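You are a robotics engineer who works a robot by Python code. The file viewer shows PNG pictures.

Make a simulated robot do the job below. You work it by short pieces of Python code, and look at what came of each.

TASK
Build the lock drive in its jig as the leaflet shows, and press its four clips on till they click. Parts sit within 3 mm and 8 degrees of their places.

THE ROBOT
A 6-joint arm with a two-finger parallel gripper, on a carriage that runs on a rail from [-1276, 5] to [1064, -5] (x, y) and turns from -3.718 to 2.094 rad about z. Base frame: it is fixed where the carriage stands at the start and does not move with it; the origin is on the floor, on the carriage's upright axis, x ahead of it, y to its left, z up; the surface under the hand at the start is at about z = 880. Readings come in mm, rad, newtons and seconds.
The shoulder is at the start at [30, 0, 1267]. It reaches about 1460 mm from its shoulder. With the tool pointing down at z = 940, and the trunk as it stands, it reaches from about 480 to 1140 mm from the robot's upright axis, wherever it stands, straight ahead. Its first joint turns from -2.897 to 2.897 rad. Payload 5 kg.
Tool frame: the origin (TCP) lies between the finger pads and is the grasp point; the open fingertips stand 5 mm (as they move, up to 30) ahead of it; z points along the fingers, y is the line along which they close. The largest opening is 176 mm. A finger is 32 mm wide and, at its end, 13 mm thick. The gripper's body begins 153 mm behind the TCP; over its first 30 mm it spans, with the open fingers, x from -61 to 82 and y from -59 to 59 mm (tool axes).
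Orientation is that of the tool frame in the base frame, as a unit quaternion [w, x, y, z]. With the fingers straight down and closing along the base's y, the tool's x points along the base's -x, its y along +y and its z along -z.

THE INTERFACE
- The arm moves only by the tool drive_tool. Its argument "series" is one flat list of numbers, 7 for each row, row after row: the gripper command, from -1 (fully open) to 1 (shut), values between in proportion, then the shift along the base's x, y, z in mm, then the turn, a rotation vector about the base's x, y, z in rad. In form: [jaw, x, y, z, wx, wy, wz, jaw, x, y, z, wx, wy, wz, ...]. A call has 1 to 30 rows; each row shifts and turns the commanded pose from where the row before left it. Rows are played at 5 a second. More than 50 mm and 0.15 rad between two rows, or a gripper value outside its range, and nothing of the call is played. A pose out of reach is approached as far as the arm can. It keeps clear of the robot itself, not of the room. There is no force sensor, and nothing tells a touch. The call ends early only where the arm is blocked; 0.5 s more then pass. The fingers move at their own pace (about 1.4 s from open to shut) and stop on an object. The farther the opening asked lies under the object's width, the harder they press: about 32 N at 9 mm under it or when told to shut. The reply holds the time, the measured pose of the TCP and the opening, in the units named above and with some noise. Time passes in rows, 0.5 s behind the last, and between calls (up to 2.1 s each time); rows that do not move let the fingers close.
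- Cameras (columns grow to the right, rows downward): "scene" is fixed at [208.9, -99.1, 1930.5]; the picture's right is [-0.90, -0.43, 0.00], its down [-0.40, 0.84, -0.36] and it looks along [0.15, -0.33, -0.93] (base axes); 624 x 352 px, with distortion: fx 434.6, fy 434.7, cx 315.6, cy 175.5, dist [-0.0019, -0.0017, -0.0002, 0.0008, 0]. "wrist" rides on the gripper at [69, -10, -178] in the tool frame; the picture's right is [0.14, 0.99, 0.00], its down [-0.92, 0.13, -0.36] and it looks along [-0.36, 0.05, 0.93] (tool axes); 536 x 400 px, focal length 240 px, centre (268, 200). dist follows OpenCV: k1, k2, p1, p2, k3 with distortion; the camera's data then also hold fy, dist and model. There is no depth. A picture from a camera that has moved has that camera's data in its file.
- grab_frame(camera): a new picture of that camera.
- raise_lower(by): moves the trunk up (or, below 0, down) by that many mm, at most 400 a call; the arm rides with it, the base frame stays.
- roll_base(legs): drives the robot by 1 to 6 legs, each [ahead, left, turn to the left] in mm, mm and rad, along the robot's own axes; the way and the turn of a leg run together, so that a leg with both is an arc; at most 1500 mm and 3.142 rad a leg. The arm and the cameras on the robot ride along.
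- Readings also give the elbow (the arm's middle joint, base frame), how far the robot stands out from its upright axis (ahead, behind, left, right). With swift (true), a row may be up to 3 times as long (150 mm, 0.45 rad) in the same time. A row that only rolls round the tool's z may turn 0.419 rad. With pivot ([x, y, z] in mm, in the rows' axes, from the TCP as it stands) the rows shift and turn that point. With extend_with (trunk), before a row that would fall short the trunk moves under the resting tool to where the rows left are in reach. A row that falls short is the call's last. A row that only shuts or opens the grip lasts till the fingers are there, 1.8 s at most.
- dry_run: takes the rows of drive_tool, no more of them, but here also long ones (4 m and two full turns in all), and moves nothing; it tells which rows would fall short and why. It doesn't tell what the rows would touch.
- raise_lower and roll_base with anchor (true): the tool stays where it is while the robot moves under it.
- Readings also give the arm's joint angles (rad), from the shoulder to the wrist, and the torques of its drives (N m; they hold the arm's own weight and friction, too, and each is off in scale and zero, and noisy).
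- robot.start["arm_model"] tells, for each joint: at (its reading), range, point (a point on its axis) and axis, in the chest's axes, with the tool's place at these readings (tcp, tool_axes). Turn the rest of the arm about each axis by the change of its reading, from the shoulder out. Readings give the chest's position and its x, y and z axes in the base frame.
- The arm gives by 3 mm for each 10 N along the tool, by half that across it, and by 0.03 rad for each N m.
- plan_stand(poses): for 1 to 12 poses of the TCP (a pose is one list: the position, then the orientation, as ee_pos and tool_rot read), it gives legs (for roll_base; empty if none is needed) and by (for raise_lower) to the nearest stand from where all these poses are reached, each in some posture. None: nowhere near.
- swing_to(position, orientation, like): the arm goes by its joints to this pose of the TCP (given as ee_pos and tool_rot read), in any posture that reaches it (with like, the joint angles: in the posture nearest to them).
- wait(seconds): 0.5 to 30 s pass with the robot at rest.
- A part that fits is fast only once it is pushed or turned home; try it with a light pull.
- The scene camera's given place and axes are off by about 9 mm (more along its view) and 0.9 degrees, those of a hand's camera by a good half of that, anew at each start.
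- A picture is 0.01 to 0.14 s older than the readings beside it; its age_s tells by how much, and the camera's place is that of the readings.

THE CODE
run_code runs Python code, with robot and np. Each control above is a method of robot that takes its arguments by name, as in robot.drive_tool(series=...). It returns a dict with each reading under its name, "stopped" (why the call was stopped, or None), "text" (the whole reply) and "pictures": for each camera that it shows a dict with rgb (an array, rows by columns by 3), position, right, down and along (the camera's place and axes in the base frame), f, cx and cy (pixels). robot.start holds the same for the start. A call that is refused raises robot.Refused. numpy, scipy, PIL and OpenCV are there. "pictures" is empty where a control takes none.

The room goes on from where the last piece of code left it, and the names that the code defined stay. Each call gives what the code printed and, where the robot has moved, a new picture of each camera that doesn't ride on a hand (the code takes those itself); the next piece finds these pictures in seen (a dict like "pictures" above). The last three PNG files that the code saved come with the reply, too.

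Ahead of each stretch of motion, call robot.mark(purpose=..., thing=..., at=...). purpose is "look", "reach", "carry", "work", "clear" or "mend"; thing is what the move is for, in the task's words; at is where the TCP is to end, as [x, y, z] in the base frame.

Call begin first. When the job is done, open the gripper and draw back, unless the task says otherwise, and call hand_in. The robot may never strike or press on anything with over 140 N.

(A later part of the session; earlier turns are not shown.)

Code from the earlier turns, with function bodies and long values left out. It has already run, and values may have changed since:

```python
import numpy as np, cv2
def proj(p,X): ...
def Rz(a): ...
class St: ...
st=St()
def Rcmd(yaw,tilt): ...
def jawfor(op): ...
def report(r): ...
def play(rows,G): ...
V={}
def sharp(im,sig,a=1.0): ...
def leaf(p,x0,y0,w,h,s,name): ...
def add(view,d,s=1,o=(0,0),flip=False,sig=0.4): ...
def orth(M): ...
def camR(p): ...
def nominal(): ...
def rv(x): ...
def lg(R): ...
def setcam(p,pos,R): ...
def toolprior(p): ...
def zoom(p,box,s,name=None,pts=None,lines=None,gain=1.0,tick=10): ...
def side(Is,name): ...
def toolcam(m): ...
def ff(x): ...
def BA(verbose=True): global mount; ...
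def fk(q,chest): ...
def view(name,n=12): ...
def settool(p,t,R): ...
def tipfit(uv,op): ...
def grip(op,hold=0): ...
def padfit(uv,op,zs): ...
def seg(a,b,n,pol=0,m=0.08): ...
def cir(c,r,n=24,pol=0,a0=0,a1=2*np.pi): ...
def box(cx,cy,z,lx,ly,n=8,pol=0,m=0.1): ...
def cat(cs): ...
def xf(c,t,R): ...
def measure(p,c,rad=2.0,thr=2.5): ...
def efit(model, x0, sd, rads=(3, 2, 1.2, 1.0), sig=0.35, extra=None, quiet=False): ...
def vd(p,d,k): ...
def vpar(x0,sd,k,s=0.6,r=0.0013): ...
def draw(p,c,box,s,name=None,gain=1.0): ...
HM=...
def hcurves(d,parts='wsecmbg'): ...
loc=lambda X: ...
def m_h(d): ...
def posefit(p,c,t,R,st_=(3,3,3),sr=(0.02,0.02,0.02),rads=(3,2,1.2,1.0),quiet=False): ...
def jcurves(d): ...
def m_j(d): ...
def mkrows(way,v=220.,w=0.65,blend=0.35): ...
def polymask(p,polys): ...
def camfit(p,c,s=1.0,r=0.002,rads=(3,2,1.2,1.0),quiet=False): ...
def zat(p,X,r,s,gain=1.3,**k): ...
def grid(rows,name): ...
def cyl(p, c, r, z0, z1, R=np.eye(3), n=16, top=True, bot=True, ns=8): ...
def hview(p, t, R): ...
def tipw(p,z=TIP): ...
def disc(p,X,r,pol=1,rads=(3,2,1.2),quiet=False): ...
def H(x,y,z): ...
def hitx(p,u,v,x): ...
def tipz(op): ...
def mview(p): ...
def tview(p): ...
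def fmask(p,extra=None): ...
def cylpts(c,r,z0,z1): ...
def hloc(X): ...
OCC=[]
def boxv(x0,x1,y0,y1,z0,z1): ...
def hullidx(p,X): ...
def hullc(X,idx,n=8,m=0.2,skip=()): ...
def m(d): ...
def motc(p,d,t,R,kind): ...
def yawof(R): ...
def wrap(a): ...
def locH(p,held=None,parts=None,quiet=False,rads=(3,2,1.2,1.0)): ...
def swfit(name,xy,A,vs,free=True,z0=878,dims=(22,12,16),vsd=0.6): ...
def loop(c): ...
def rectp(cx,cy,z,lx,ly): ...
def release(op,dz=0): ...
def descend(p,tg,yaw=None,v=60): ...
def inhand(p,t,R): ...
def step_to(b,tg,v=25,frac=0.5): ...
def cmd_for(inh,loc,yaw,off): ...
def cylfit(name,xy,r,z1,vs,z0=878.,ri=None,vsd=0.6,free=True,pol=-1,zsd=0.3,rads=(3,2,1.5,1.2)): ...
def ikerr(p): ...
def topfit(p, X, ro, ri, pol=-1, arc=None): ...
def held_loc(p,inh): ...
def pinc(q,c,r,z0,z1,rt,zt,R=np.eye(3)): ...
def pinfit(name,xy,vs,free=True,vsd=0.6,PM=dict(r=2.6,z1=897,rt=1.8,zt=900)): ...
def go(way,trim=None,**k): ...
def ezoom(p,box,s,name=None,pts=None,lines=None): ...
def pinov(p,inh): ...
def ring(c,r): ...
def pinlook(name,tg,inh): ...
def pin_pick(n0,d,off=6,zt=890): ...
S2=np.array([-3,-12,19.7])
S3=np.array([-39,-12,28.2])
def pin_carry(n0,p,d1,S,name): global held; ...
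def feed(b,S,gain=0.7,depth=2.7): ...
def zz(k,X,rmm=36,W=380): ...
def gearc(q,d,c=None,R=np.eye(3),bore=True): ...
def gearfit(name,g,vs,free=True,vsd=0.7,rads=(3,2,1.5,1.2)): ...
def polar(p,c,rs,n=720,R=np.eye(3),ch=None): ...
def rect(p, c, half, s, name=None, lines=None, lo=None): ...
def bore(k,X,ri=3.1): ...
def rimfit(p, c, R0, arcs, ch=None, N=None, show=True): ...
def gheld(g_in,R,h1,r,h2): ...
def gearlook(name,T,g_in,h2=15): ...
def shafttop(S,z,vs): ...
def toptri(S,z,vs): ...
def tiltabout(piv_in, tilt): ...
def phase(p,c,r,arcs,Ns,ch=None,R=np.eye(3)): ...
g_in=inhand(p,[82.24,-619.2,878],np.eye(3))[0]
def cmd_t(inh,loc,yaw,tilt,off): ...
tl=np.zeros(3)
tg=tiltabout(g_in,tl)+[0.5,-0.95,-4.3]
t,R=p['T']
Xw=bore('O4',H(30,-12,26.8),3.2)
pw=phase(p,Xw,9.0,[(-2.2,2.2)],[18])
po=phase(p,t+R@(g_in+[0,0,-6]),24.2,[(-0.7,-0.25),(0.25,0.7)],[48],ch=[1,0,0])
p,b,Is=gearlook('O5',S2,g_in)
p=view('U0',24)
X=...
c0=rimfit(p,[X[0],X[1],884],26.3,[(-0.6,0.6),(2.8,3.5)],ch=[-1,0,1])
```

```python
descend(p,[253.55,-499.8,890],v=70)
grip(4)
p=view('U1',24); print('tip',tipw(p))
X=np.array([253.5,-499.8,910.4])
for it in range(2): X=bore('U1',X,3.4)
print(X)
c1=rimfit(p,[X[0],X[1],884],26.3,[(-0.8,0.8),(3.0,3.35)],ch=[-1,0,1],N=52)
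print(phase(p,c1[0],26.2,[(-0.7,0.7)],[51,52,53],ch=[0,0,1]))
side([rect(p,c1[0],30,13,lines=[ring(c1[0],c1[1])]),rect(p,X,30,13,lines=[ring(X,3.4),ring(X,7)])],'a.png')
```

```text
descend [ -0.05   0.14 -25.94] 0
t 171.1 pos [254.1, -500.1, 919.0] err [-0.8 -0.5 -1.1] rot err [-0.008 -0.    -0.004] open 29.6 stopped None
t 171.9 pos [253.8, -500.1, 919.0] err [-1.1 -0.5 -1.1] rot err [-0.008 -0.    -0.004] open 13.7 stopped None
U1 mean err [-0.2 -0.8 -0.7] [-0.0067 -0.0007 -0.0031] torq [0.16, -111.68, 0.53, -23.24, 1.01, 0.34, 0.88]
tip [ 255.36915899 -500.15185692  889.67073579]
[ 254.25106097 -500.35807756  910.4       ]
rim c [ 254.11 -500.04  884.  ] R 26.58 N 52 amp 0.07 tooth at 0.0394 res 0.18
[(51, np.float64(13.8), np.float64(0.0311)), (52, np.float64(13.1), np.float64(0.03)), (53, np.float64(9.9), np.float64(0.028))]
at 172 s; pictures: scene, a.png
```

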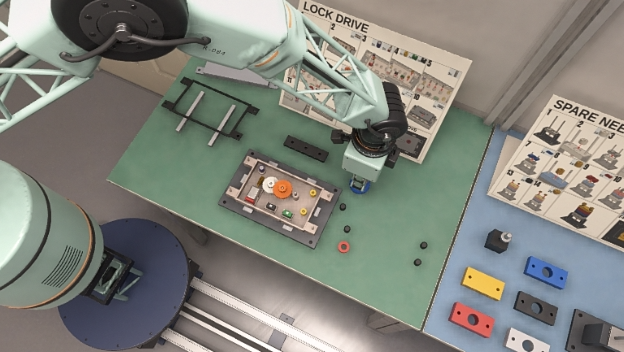

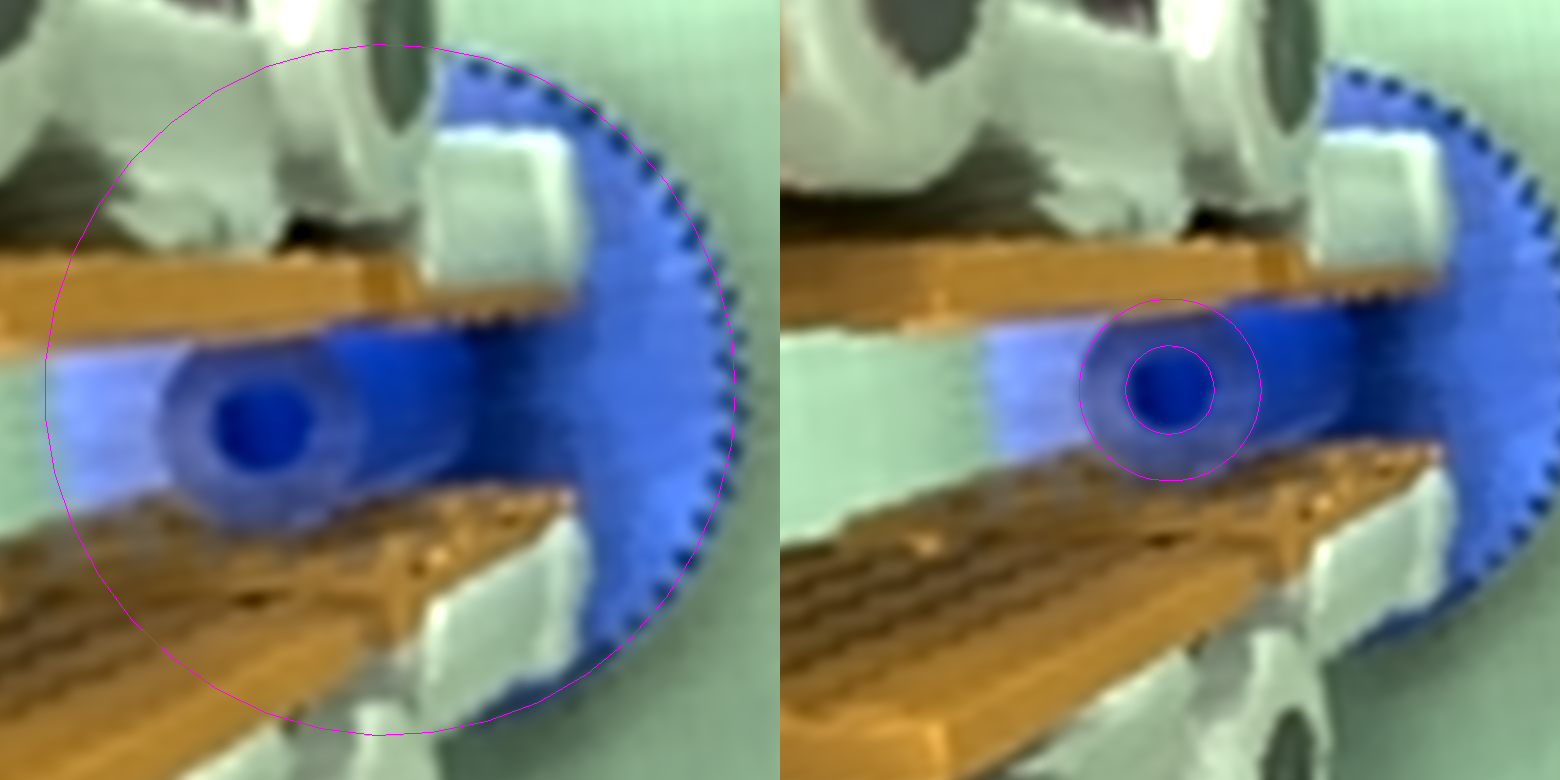

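```python
print(phase(V['O5'],H(-3.1,-11.84,34.9),9.8,[(-0.8,0.8)],[20],ch=[1,0,0]))
p=V['U1']; g_in=inhand(p,[254.2,-500.3,878],np.eye(3))[0]; print(g_in)
held=gheld(g_in,27.5,6,8,32.5)
yw=-np.pi+0.026; tl=np.array([-0.15,0,0])
T3=np.array([-38.6,-11.8,43.7])
tg=cmd_t(g_in,T3+[0,0.4,3.6],yw,tl,[-1.7,-0.9,-0.9]); print(tg)
robot.mark(purpose='carry',thing='blue gear',at=[float(x) for x in tg])
go([(st.p+[0,0,45],None,None,dict(v=150)),([st.p[0]+20,st.p[1]+15,994],None,None),([tg[0]-3,tg[1]-3,995],yw,None,dict(tilt=tl,v=220)),(tg+[0,0,9],None,None,dict(v=100)),(tg,None,None,dict(v=45))])
p,b,Is=gearlook('U2',T3,g_in,32.4); side(Is,'a.png')
```

```text
[(20, np.float64(14.1), np.float64(-0.0092))]
[-0.57700053 -0.37687157 41.37065872]
[ 387.55822372 -385.87879237  979.06016915]
t 174.1 pos [385.7, -387.4, 978.9] err [-1.9 -1.5 -0.2] rot err [ 0.0039 -0.0016  0.0042] open 13.7 stopped None
U2 mean err [-1.3 -1.2 -0.6] [ 0.0036 -0.0012  0.0043] torq [1.77, -89.33, -0.6, -15.26, 1.14, 0.39, 0.59]
n 160 / 494 mad 0.106 x=-0.25(0.12) y=0.73(0.11) z=-0.34(0.15) a=-0.0001(0.0013) b=-0.0003(0.0011) c=-0.0001(0.0005)
  tool-cmd [-1.59 -0.48 -0.97] [ 0.0034 -0.0014  0.0042] tip in housing [-37.26  -9.03  58.74]
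gear bottom [-38.41 -10.84  47.21] off [0.19 0.96 3.51]
 bore top [-38.41  -6.35  79.26] vs model [-38.49  -6.11  79.26]
at 174 s; pictures: scene, a.png
```

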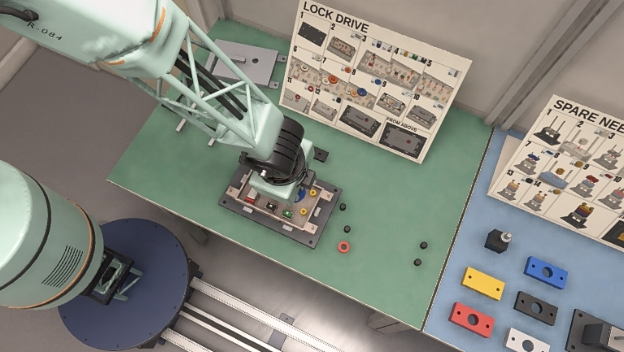

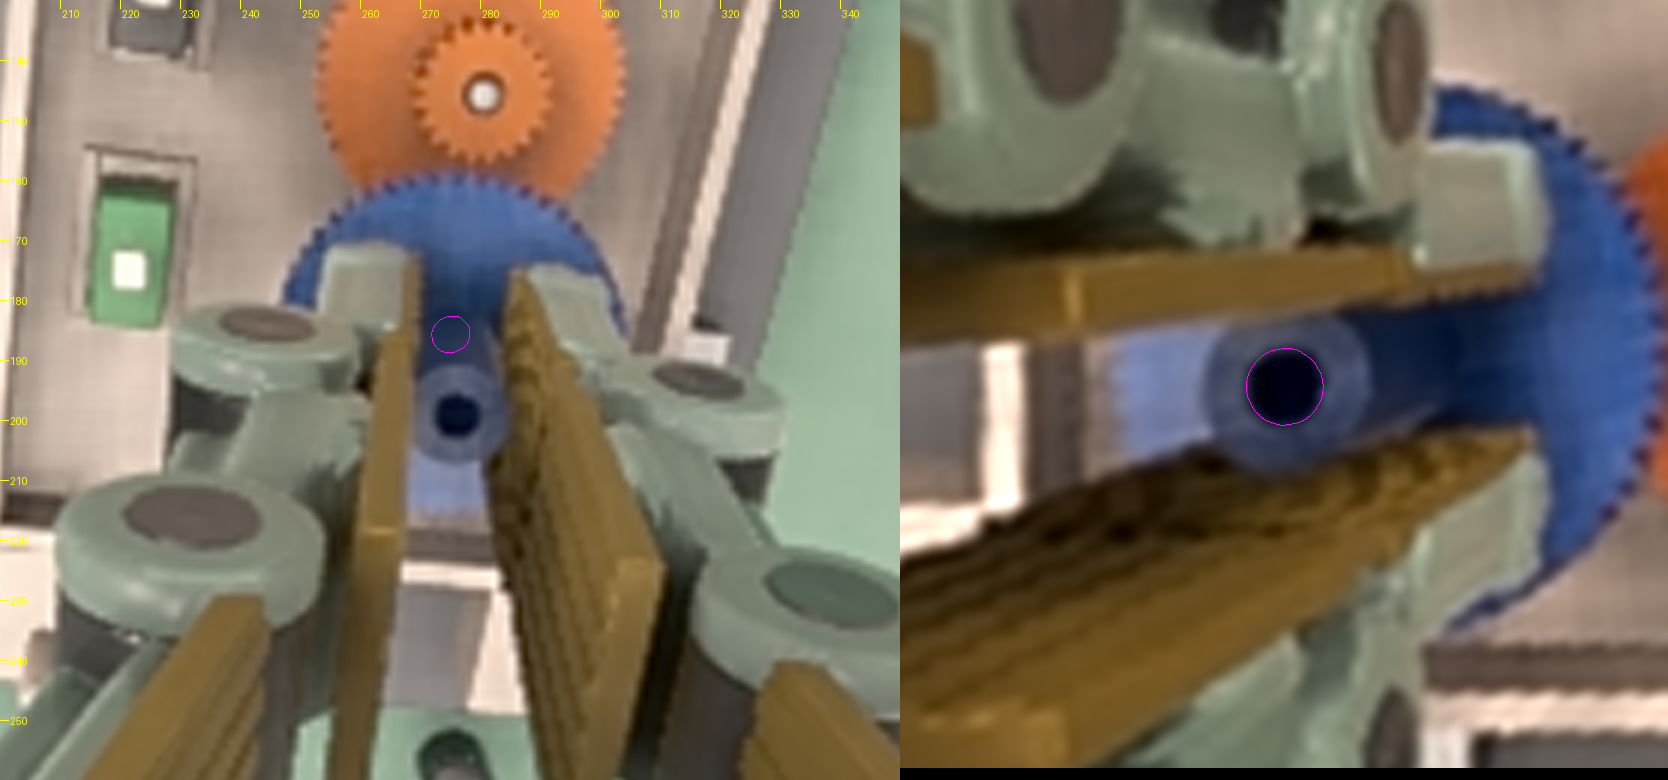

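```python
go([(st.p+[0.05,-0.45,-1.2],None,None),(st.p+[0.05,-0.45,-5.8],None,None)],v=12,blend=0.2)
p,b,Is=gearlook('U3',T3,g_in,32.4); side(Is,'a.png')
```

```text
t 175.4 pos [384.1, -386.7, 971.7] err [-3.5 -0.4 -1.6] rot err [ 0.0039 -0.0016  0.0042] open 13.7 stopped None
U3 mean err [-1.6  0.1 -1. ] [ 0.0036 -0.0021  0.0035] torq [0.37, -88.4, 0.14, -17.84, 1.06, 0.74, 0.75]
n 151 / 494 mad 0.096 x=0.47(0.11) y=-0.31(0.10) z=-1.17(0.15) a=-0.0000(0.0013) b=0.0003(0.0011) c=0.0006(0.0006)
  tool-cmd [-1.09 -0.26 -2.16] [ 0.0036 -0.0018  0.0041] tip in housing [-36.7   -9.25  51.75]
gear bottom [-37.84 -11.06  40.21] off [ 0.76  0.74 -3.49]
 bore top [-37.84  -6.55  72.27] vs model [-37.93  -6.33  72.27]
at 175 s; pictures: scene, a.png
```

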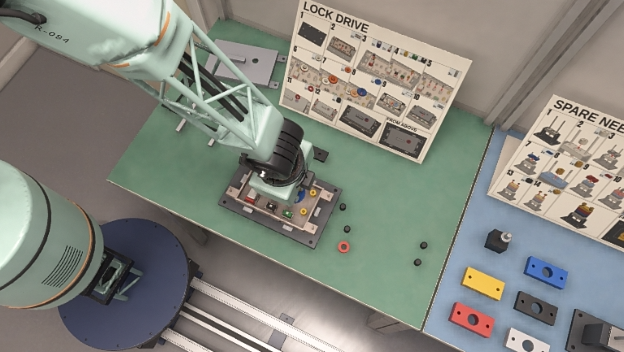

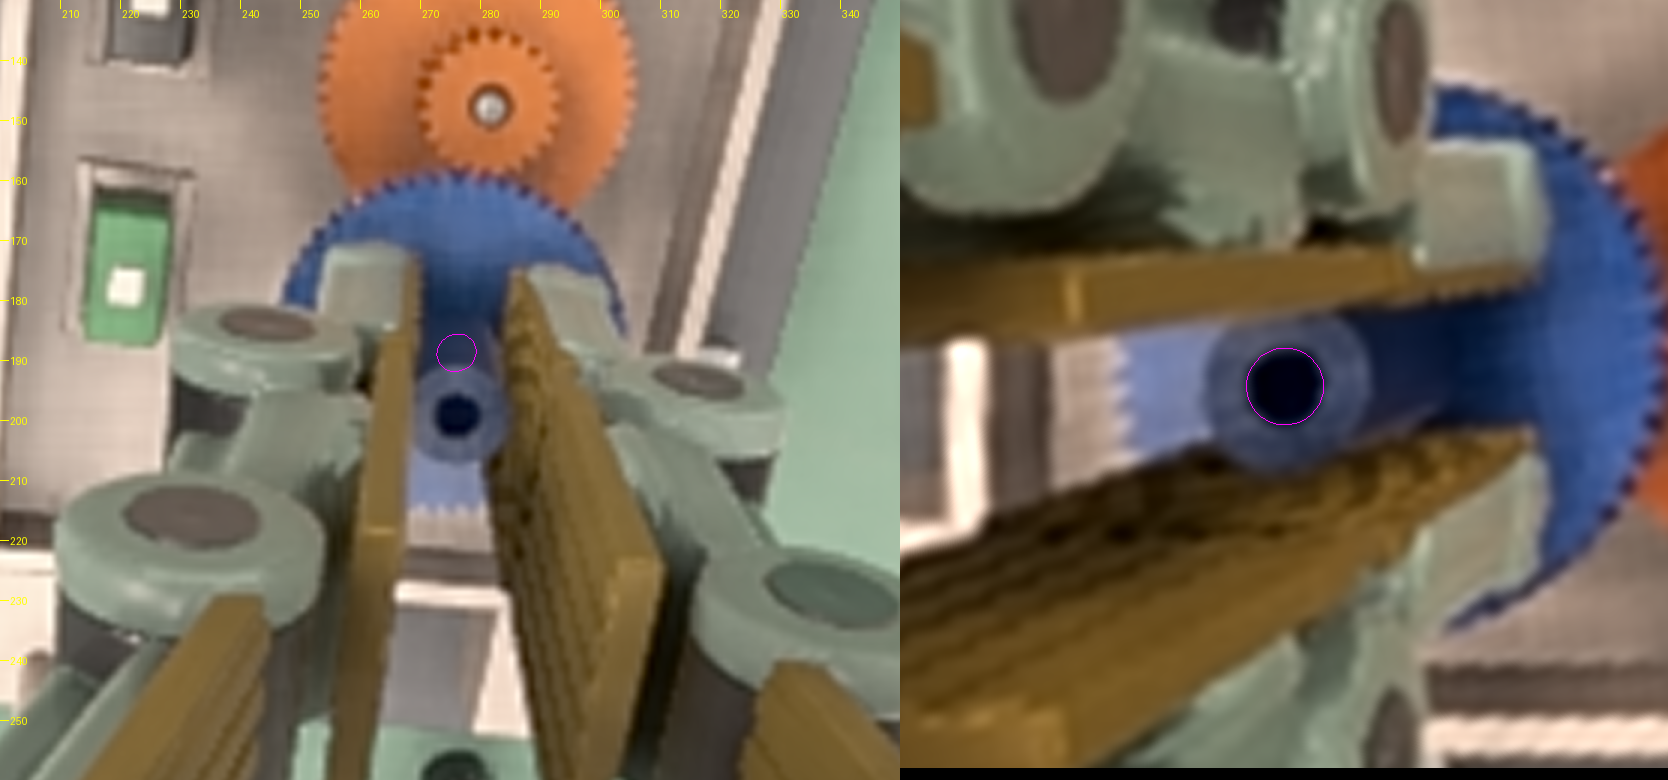

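```python
tl=np.zeros(3); tg=tiltabout(g_in,tl)+[-1.0,-0.7,-3.5]
go([(tg,None,None,dict(tilt=tl))],v=14,w=0.25,blend=0.2)
p,b,Is=gearlook('U4',S3,g_in,32.4)
t,R=p['T']; Xw=bore('U4',H(-3,-12,34.9),3.2); print(hloc(Xw))
pw=phase(p,Xw,9.9,[(-2.2,2.2)],[20],ch=[1,0,0]); po=phase(p,t+R@(g_in+[0,0,-6]),26.2,[(-0.9,0.9)],[52],ch=[0,0,1]); print(pw,po,(26*po[0][2]+10*pw[0][2])%np.pi)
side([Is[0],rect(p,H(-14,-12,37),24,16)],'a.png')
```

```text
t 176.5 pos [385.1, -394.6, 968.5] err [-1.5 -1.4 -1.7] rot err [ 0.    -0.002  0.004] open 13.7 stopped None
U4 mean err [-0.8 -0.8 -1.7] [-0.0022 -0.0009  0.0039] torq [2.76, -89.79, -0.07, -18.07, 2.02, 0.55, 0.42]
n 152 / 494 mad 0.101 x=-0.09(0.11) y=-0.36(0.11) z=0.10(0.15) a=0.0001(0.0013) b=-0.0000(0.0012) c=-0.0003(0.0005)
  tool-cmd [-0.92 -1.15 -1.6 ] [-0.002  -0.0009  0.0036] tip in housing [-37.56 -12.75  48.98]
gear bottom [-38.73 -12.89  37.3 ] off [ 0.27 -0.89  9.1 ]
 bore top [-38.54 -13.02  69.7 ] vs model [-38.76 -12.82  69.7 ]
[ -2.96809417 -11.81514603  34.9       ]
[(20, np.float64(24.2), np.float64(-0.0197))] [(52, np.float64(11.4), np.float64(-0.045))] 1.7745926535897931
at 177 s; pictures: scene, a.png
```

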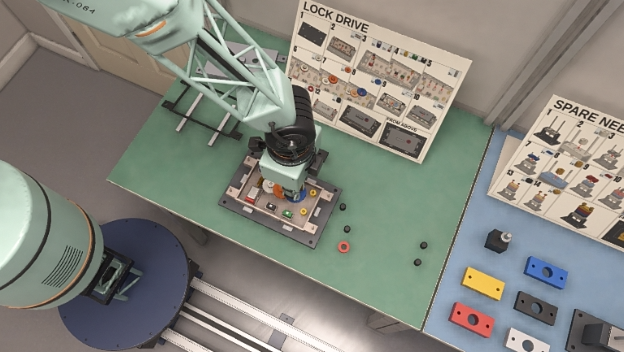

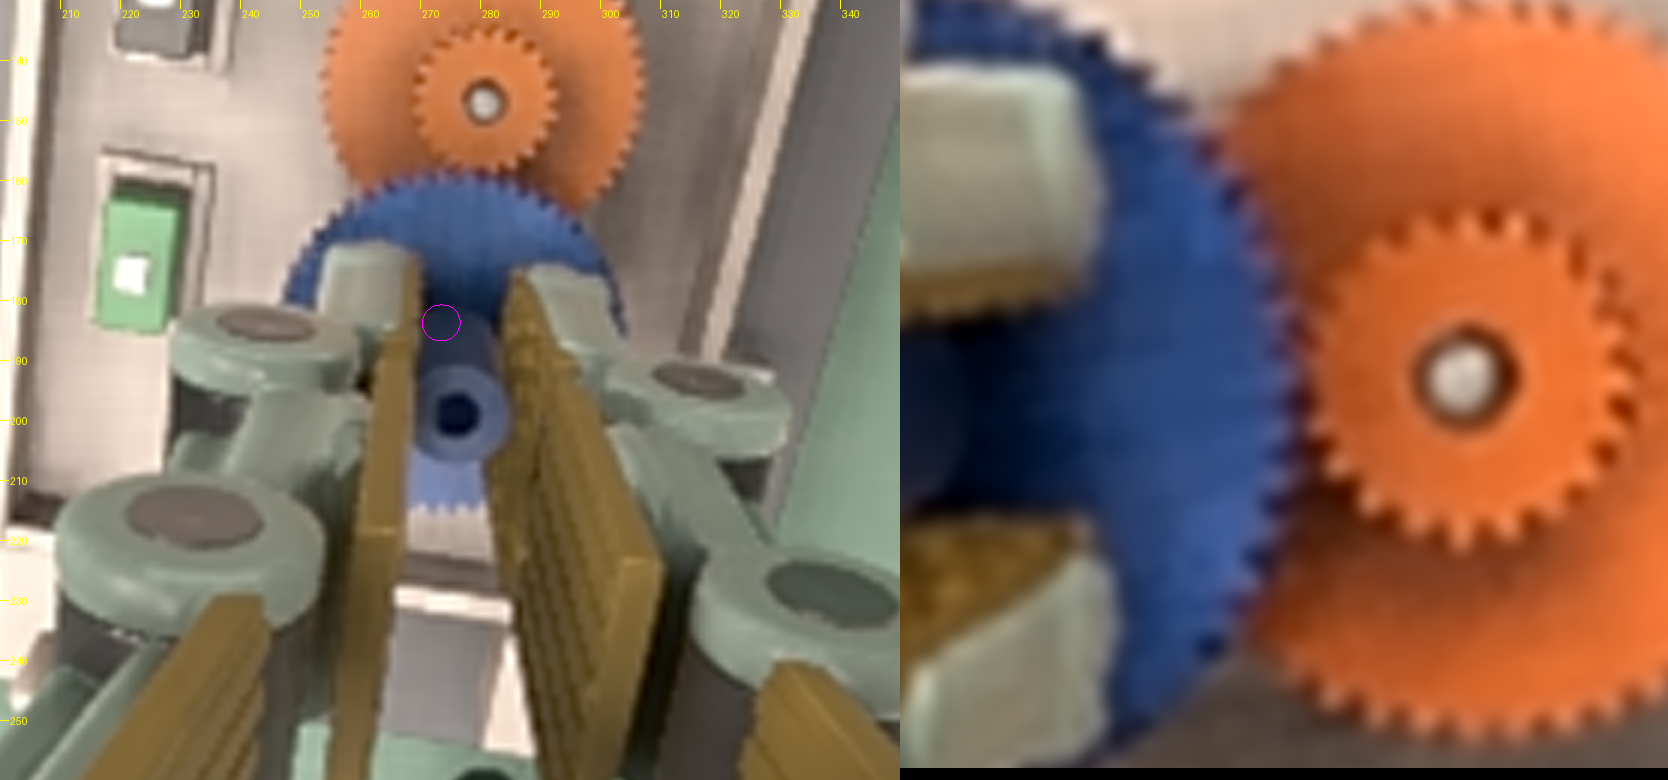

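```python
go([(st.p+[-0.4,0.7,-1.5],None,None),(st.p+[-0.4,0.7,-10.2],None,None)],v=13,blend=0.25)
p,b,Is=gearlook('U5',S3,g_in,32.4); side(Is,'a.png')
```

```text
t 178.0 pos [383.7, -393.1, 960.4] err [-2.5 -0.6  0.4] rot err [-0.002 -0.002  0.004] open 13.7 stopped None
U5 mean err [-2.  -0.1  0.6] [-0.0028 -0.0004  0.0031] torq [0.02, -90.35, 1.27, -16.77, 0.76, 0.34, 0.79]
n 152 / 494 mad 0.101 x=0.46(0.10) y=-0.48(0.10) z=-0.36(0.14) a=-0.0000(0.0013) b=0.0002(0.0012) c=0.0005(0.0006)
  tool-cmd [-1.57 -0.58  0.27] [-0.0028 -0.0002  0.0036] tip in housing [-38.64 -11.51  40.64]
gear bottom [-39.81 -11.66  28.97] off [-0.81  0.34  0.77]
 bore top [-39.61 -11.75  61.37] vs model [-39.82 -11.56  61.37]
at 178 s; pictures: scene, a.png
```

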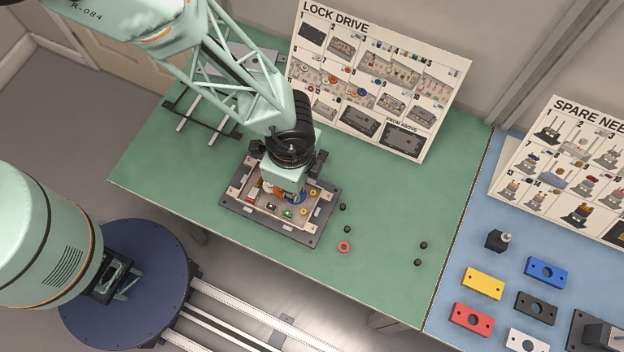

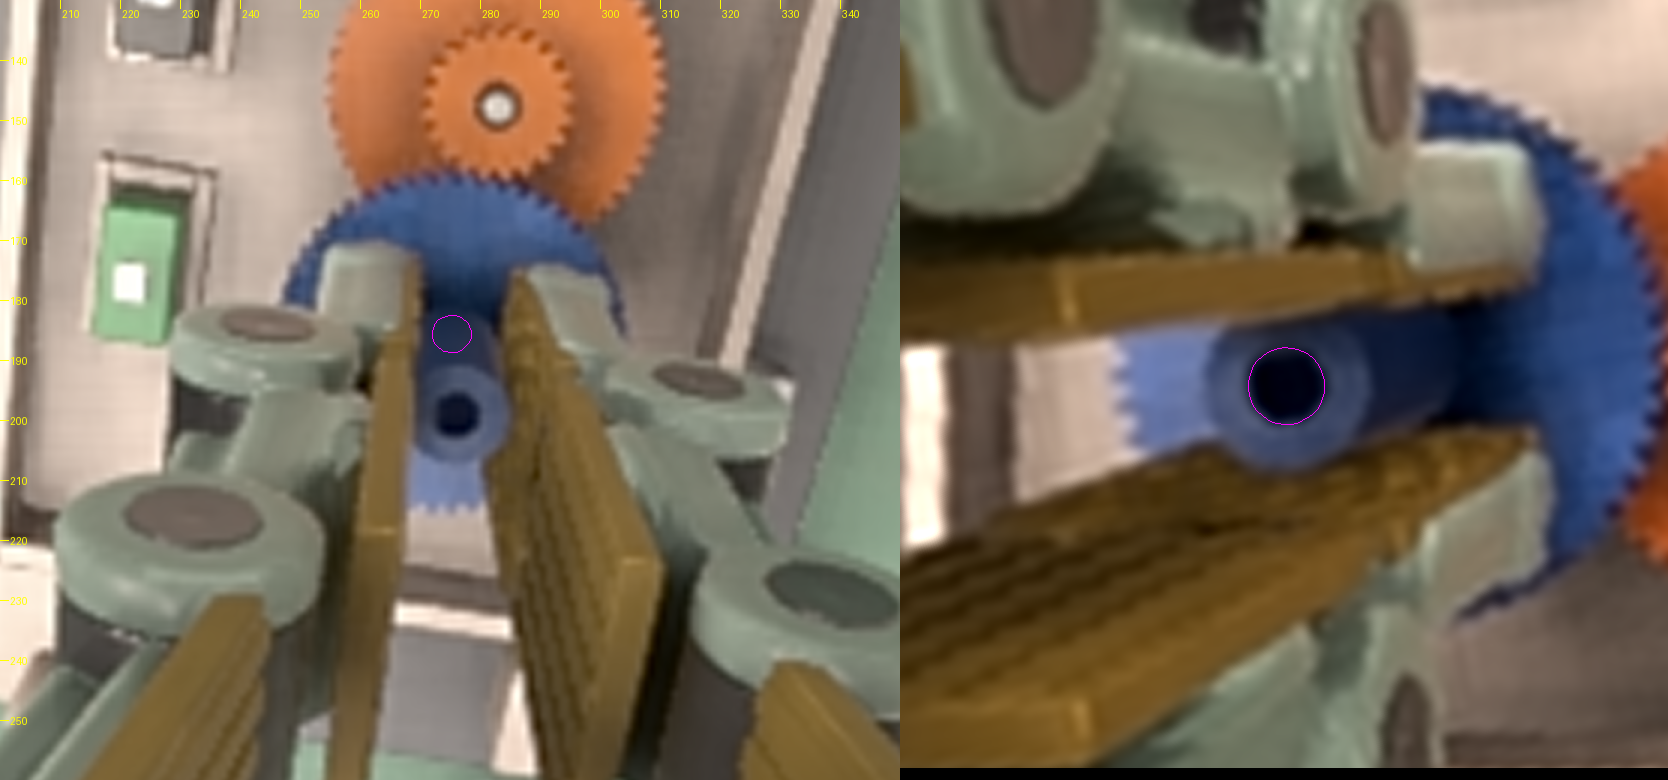

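```python
GC=np.array([715,-532,886]); CC=np.array([707,-696,890])
for k,p in V.items():
    if 'T' not in p or k[0]=='h': continue
    out=[]
    for g in (GC,CC):
        uv=proj(p,g[None])[0]; d=np.linalg.norm(g-np.array(p['position'])); fw=(g-np.array(p['position']))@np.array(p['along'])
        out.append((uv.round(0).tolist(),int(d)) if (fw>0 and 0<uv[0]<536 and 0<uv[1]<400) else None)
    if any(out): print(k,out,np.round(p['position']))
grid([[zoom(V['H0'],(0,0,536,400),2,gain=1.3)],[zoom(V['L2'],(0,0,536,400),2,gain=1.3)]],'a.png')
zoom(V['H2'],(0,0,536,400),3,'b.png',gain=1.3)
```

```text
L2 [([488.0, 152.0], 382), ([430.0, 269.0], 414)] [ 457. -518. 1169.]
H0 [([315.0, 145.0], 353), ([426.0, 166.0], 416)] [ 757. -459. 1229.]
H1 [([314.0, 149.0], 353), ([424.0, 170.0], 416)] [ 760. -461. 1230.]
H2 [([432.0, 200.0], 322), None] [ 779. -337. 1134.]
H3 [([482.0, 227.0], 278), None] [ 779. -334. 1071.]
H4 [([481.0, 227.0], 278), None] [ 779. -334. 1071.]
M2 [([430.0, 333.0], 419), None] [ 467. -286. 1120.]
M3 [([435.0, 342.0], 411), None] [ 468. -287. 1106.]
M4 [([437.0, 343.0], 409), None] [ 468. -287. 1102.]
B0 [None, ([492.0, 270.0], 369)] [ 467. -520. 1109.]
B1 [None, ([520.0, 282.0], 353)] [ 467. -523. 1083.]
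B2 [([470.0, 345.0], 453), None] [ 414. -280. 1113.]
B3 [([475.0, 348.0], 447), None] [ 415. -283. 1106.]
B4 [([480.0, 353.0], 445), None] [ 414. -283. 1100.]
G2 [([505.0, 349.0], 481), None] [ 369. -283. 1108.]
G3 [([510.0, 353.0], 478), None] [ 368. -283. 1102.]
R0 [([489.0, 15.0], 287), None] [ 627. -373. 1109.]
R1 [([516.0, 4.0], 272), None] [ 627. -372. 1088.]
at 178 s; pictures: a.png, b.png
```

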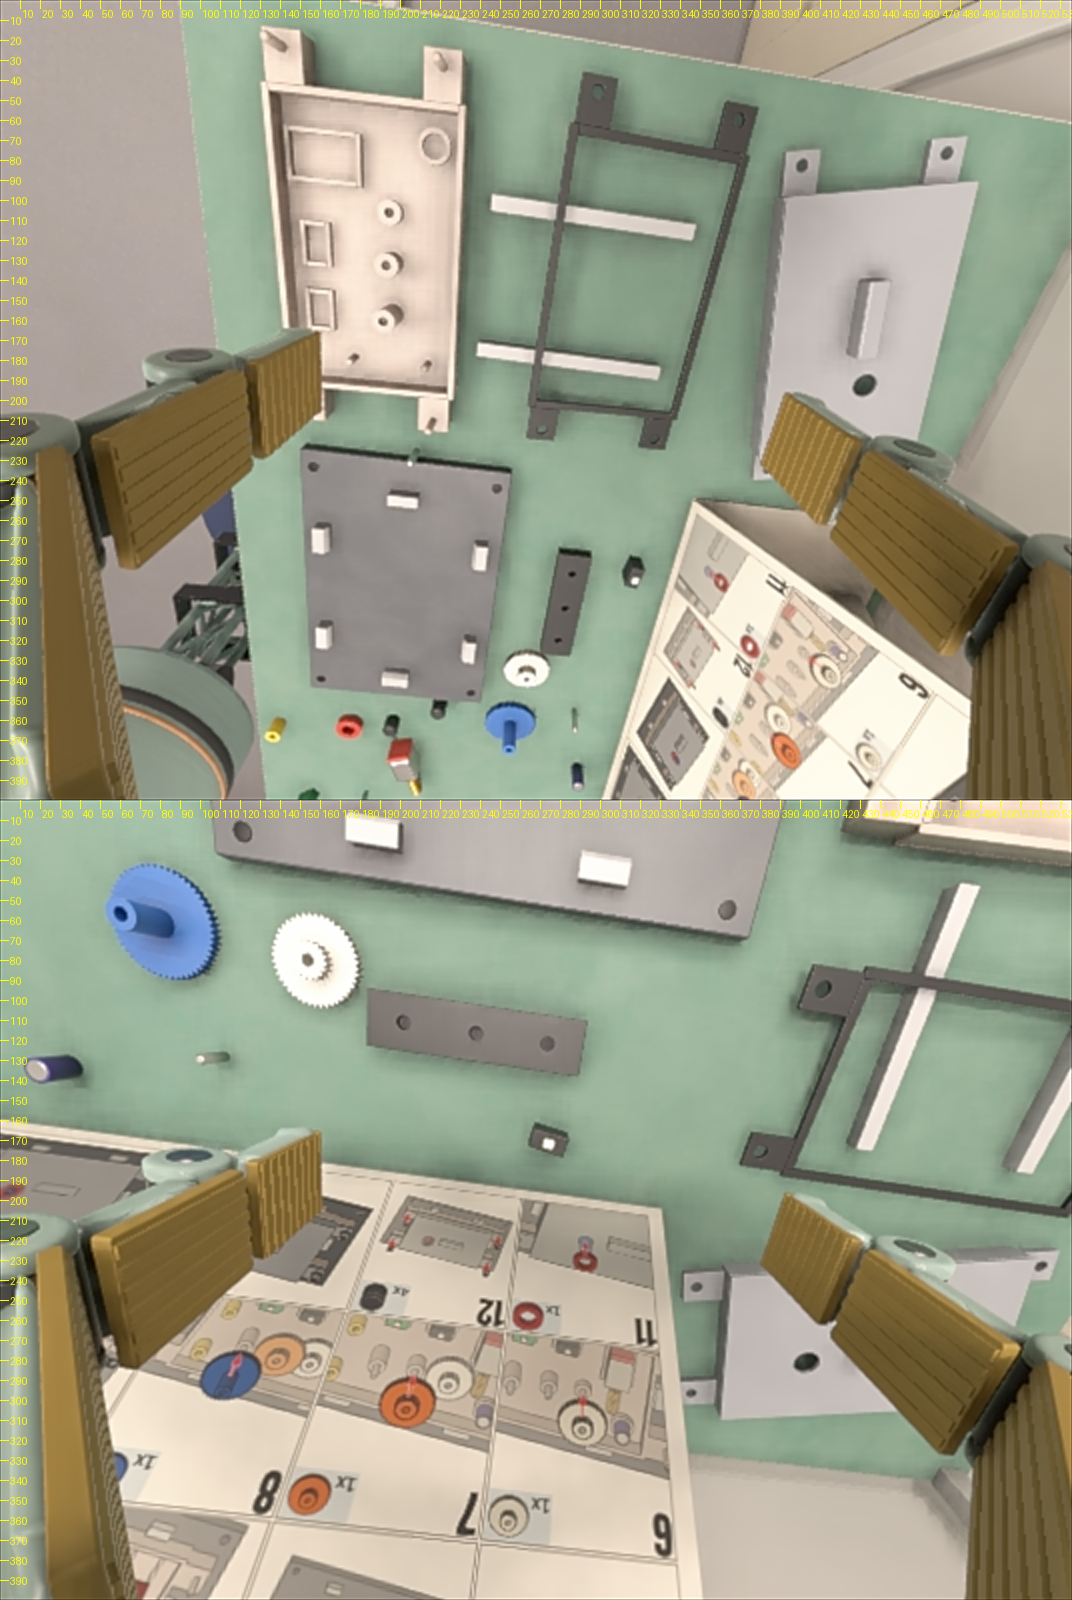

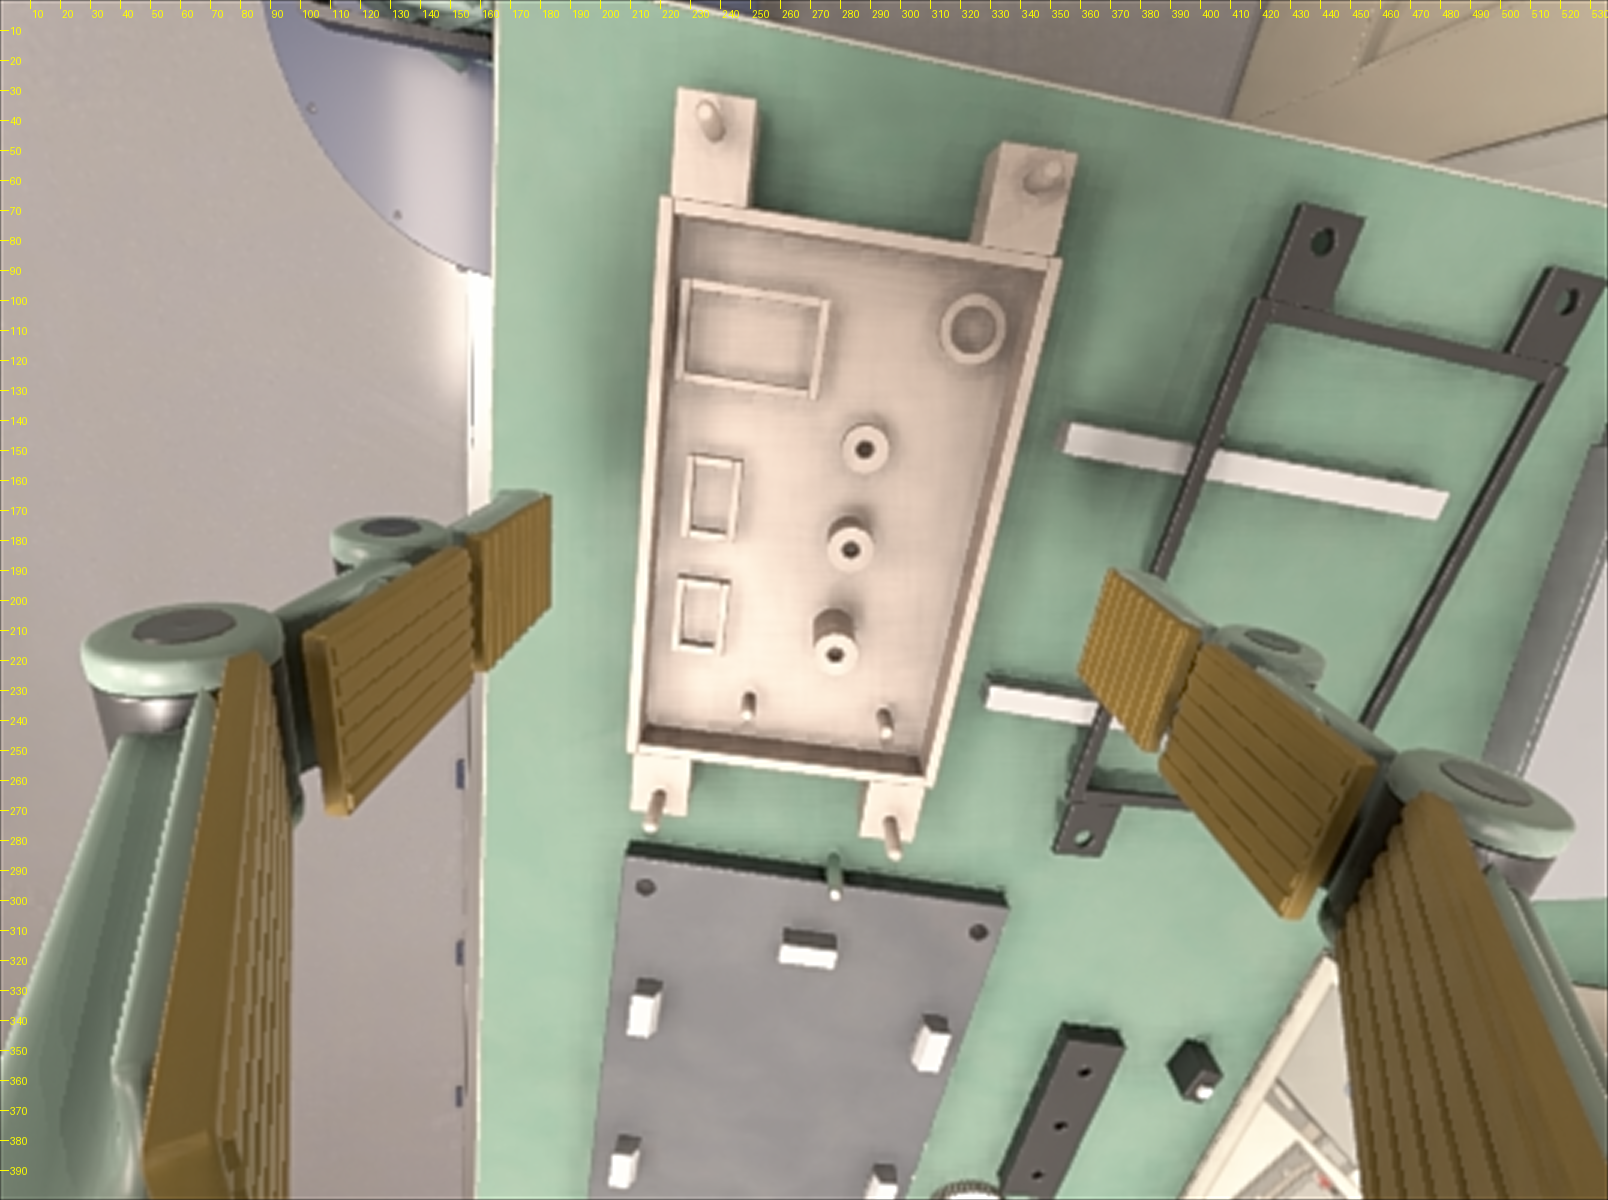

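```python
Is=[zoom(V['H2'],(405,55,536,150),7,gain=1.8),zoom(V['L2'],(360,75,480,200),7,gain=1.8)]
Is2=[zoom(V['R0'],(380,0,536,150),6,gain=1.8),zoom(V['H3'],(400,60,536,210),6,gain=1.8)]
grid([Is,Is2],'a.png')
print(HM)
```

```text
{'L': 190, 'W': 120, 'wt': 4, 'h': 19, 'zf': 4, 's1x': 30, 's2x': -3, 's3x': -39, 'sy': -12, 's1z': 11.3, 's2z': 19.7, 's3z': 28.2, 'sR': 7.8, 'sr': 3.15, 'cx': 72, 'cy': -40, 'cz': 9.2, 'cR': 10.45, 'cr': 7.45, 'mx': 59, 'my': 30, 'mz': 9, 'mlx': 30.7, 'mly': 47, 'bx': 5, 'by': 38.1, 'bz': 8.6, 'blx': 28.7, 'bly': 18.8, 'gx': -40, 'ex': 122, 'ey0': 35, 'ey1': 57, 'ez': 19}
at 178 s; pictures: a.png
```

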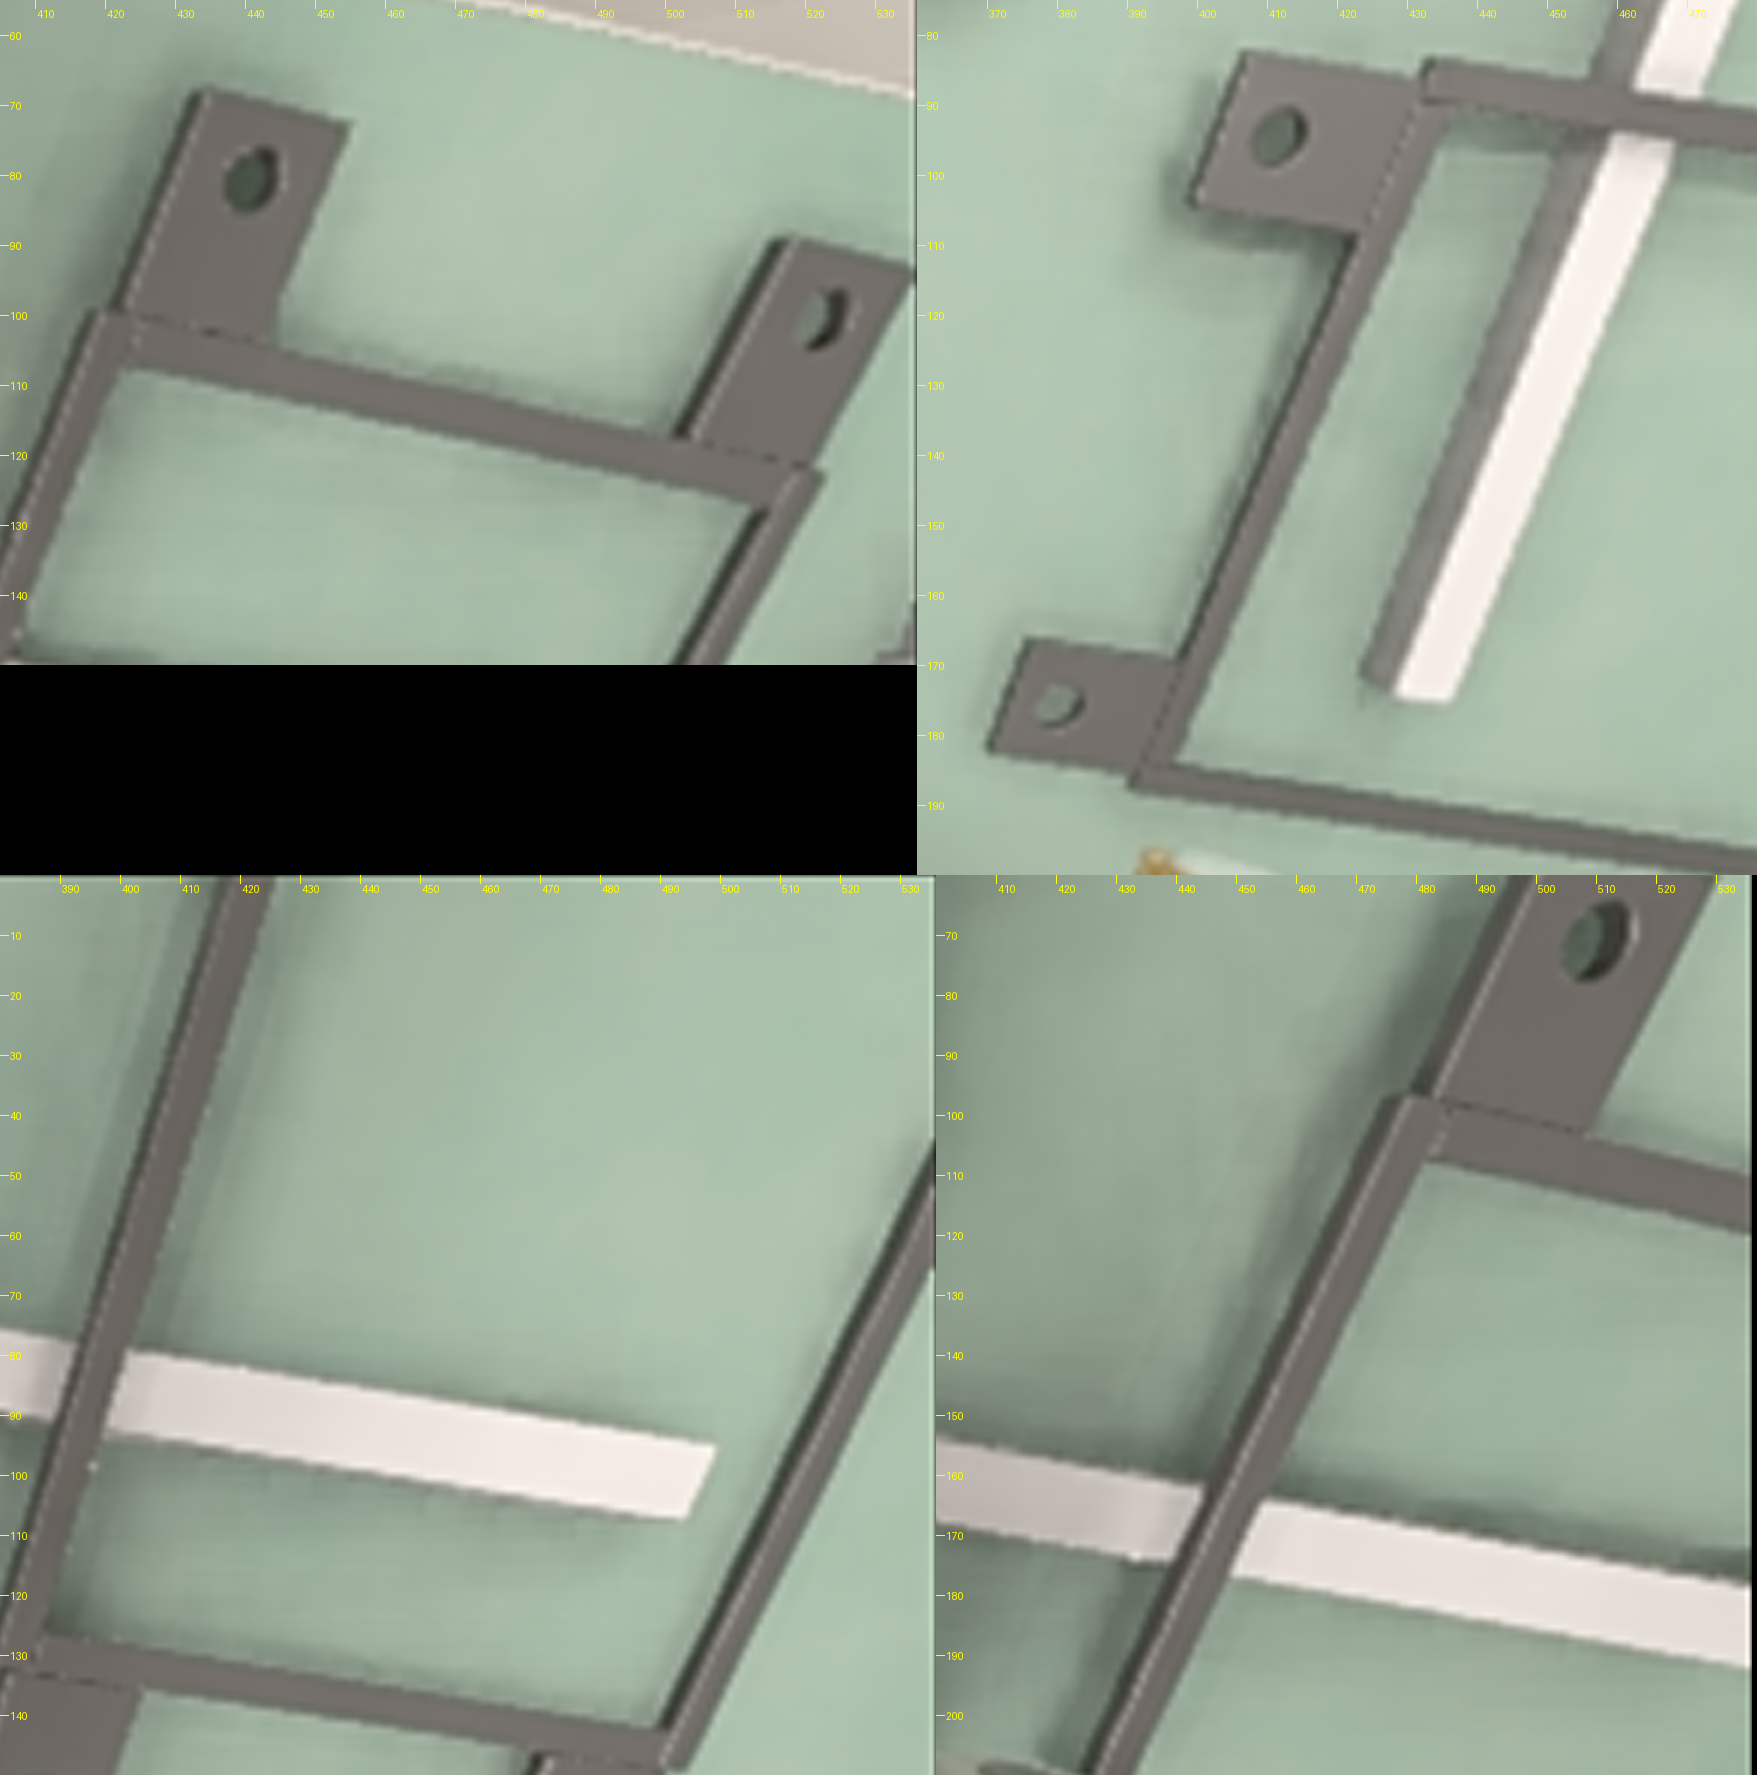

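```python
def gask(p,d,t,R,parts='oieh'):
    e=R.T@(np.array(p['position'])-t); L,W,w,th=d['L']/2,d['W']/2,d['w'],d['th']; P=[];T=[]
    def edge(a,b,n):   # material on the left of a->b
        a=np.array(a,float);b=np.array(b,float);u=(b-a)/np.linalg.norm(b-a)
        for s in np.linspace(.1,.9,n): pt(a+s*(b-a),u)
    def pt(x,u):
        nn=np.array([u[1],-u[0]]); P.append([*x,0 if (e[:2]-x)@nn>0 else th]); T.append([*u,0])
    if 'o' in parts: edge((-L,-W),(L,-W),24);edge((L,W),(-L,W),24);edge((L,-33),(L,33),10);edge((-L,33),(-L,-33),10)
    if 'i' in parts: edge((L-w,-W+w),(-L+w,-W+w),24);edge((-L+w,W-w),(L-w,W-w),24);edge((L-w,W-w),(L-w,-W+w),14);edge((-L+w,-W+w),(-L+w,W-w),14)
    for sx in(1,-1):
        for sy in(1,-1):
            x0,x1=sorted((sx*L,sx*d['ex'])); y0,y1=sorted((sy*d['ey0'],sy*d['ey1']))
            if 'e' in parts:
                edge((x0,y0),(x1,y0),6);edge((x1,y1),(x0,y1),6)
                edge((x1,y0),(x1,y1),6) if sx>0 else edge((x0,y1),(x0,y0),6)
            if 'h' in parts:
                for a in (np.arange(16)+.5)*np.pi/8: pt(np.array([sx*d['hx']+d['hr']*np.cos(a),sy*d['hy']+d['hr']*np.sin(a)]),np.array([np.sin(a),-np.cos(a)]))
    return xf((np.array(P),np.array(T),np.full(len(P),-1)),t,R)
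GM=dict(L=190,W=120,w=6,th=3,ex=122,ey0=35,ey1=57,hx=113,hy=46,hr=4)
vs=['H0','H2','H3','L2','R0']
x0=dict(GM,x=715,y=-532,z=884,a=0.105,b=0,c=-0.012); sd=dict(L=1,W=1,w=1,th=1,ex=1,ey0=1,ey1=1,hx=.5,hy=.5,hr=.5,x=3,y=3,z=2,a=.02,b=.005,c=.02)
for k in vs: vpar(x0,sd,k+'_',0.7,0.0013)
def gm(d):
    o=[]
    for k in vs:
        q=vd(V[k],d,k+'_'); o.append((q,gask(q,d,np.array([d['x'],d['y'],d['z']]),Rz(d['c'])@rv([d['a'],d['b'],0]))))
    return o
for k in vs: fmask(V[k])
dG=efit(gm,x0,sd,rads=(3,2,1.5,1.2),quiet=True); print({k:round(float(v),4) for k,v in dG.items() if '_' not in k})
M=gm(dG)
grid([[draw(*M[1],(340,55,536,290),4,gain=1.5),draw(*M[3],(360,75,536,215),5,gain=1.5)],[draw(*M[0],(255,30,385,230),5,gain=1.5),draw(*M[4],(370,0,536,190),5,gain=1.5)]],'a.png')
```

```text
{'L': 189.9869, 'W': 119.8979, 'w': 5.8859, 'th': 2.8434, 'ex': 121.9711, 'ey0': 34.9898, 'ey1': 56.9954, 'hx': 113.0917, 'hy': 45.9268, 'hr': 3.6757, 'x': 714.4444, 'y': -531.8246, 'z': 884.3817, 'a': 0.1052, 'b': 0.0007, 'c': -0.01}
at 178 s; pictures: a.png
```

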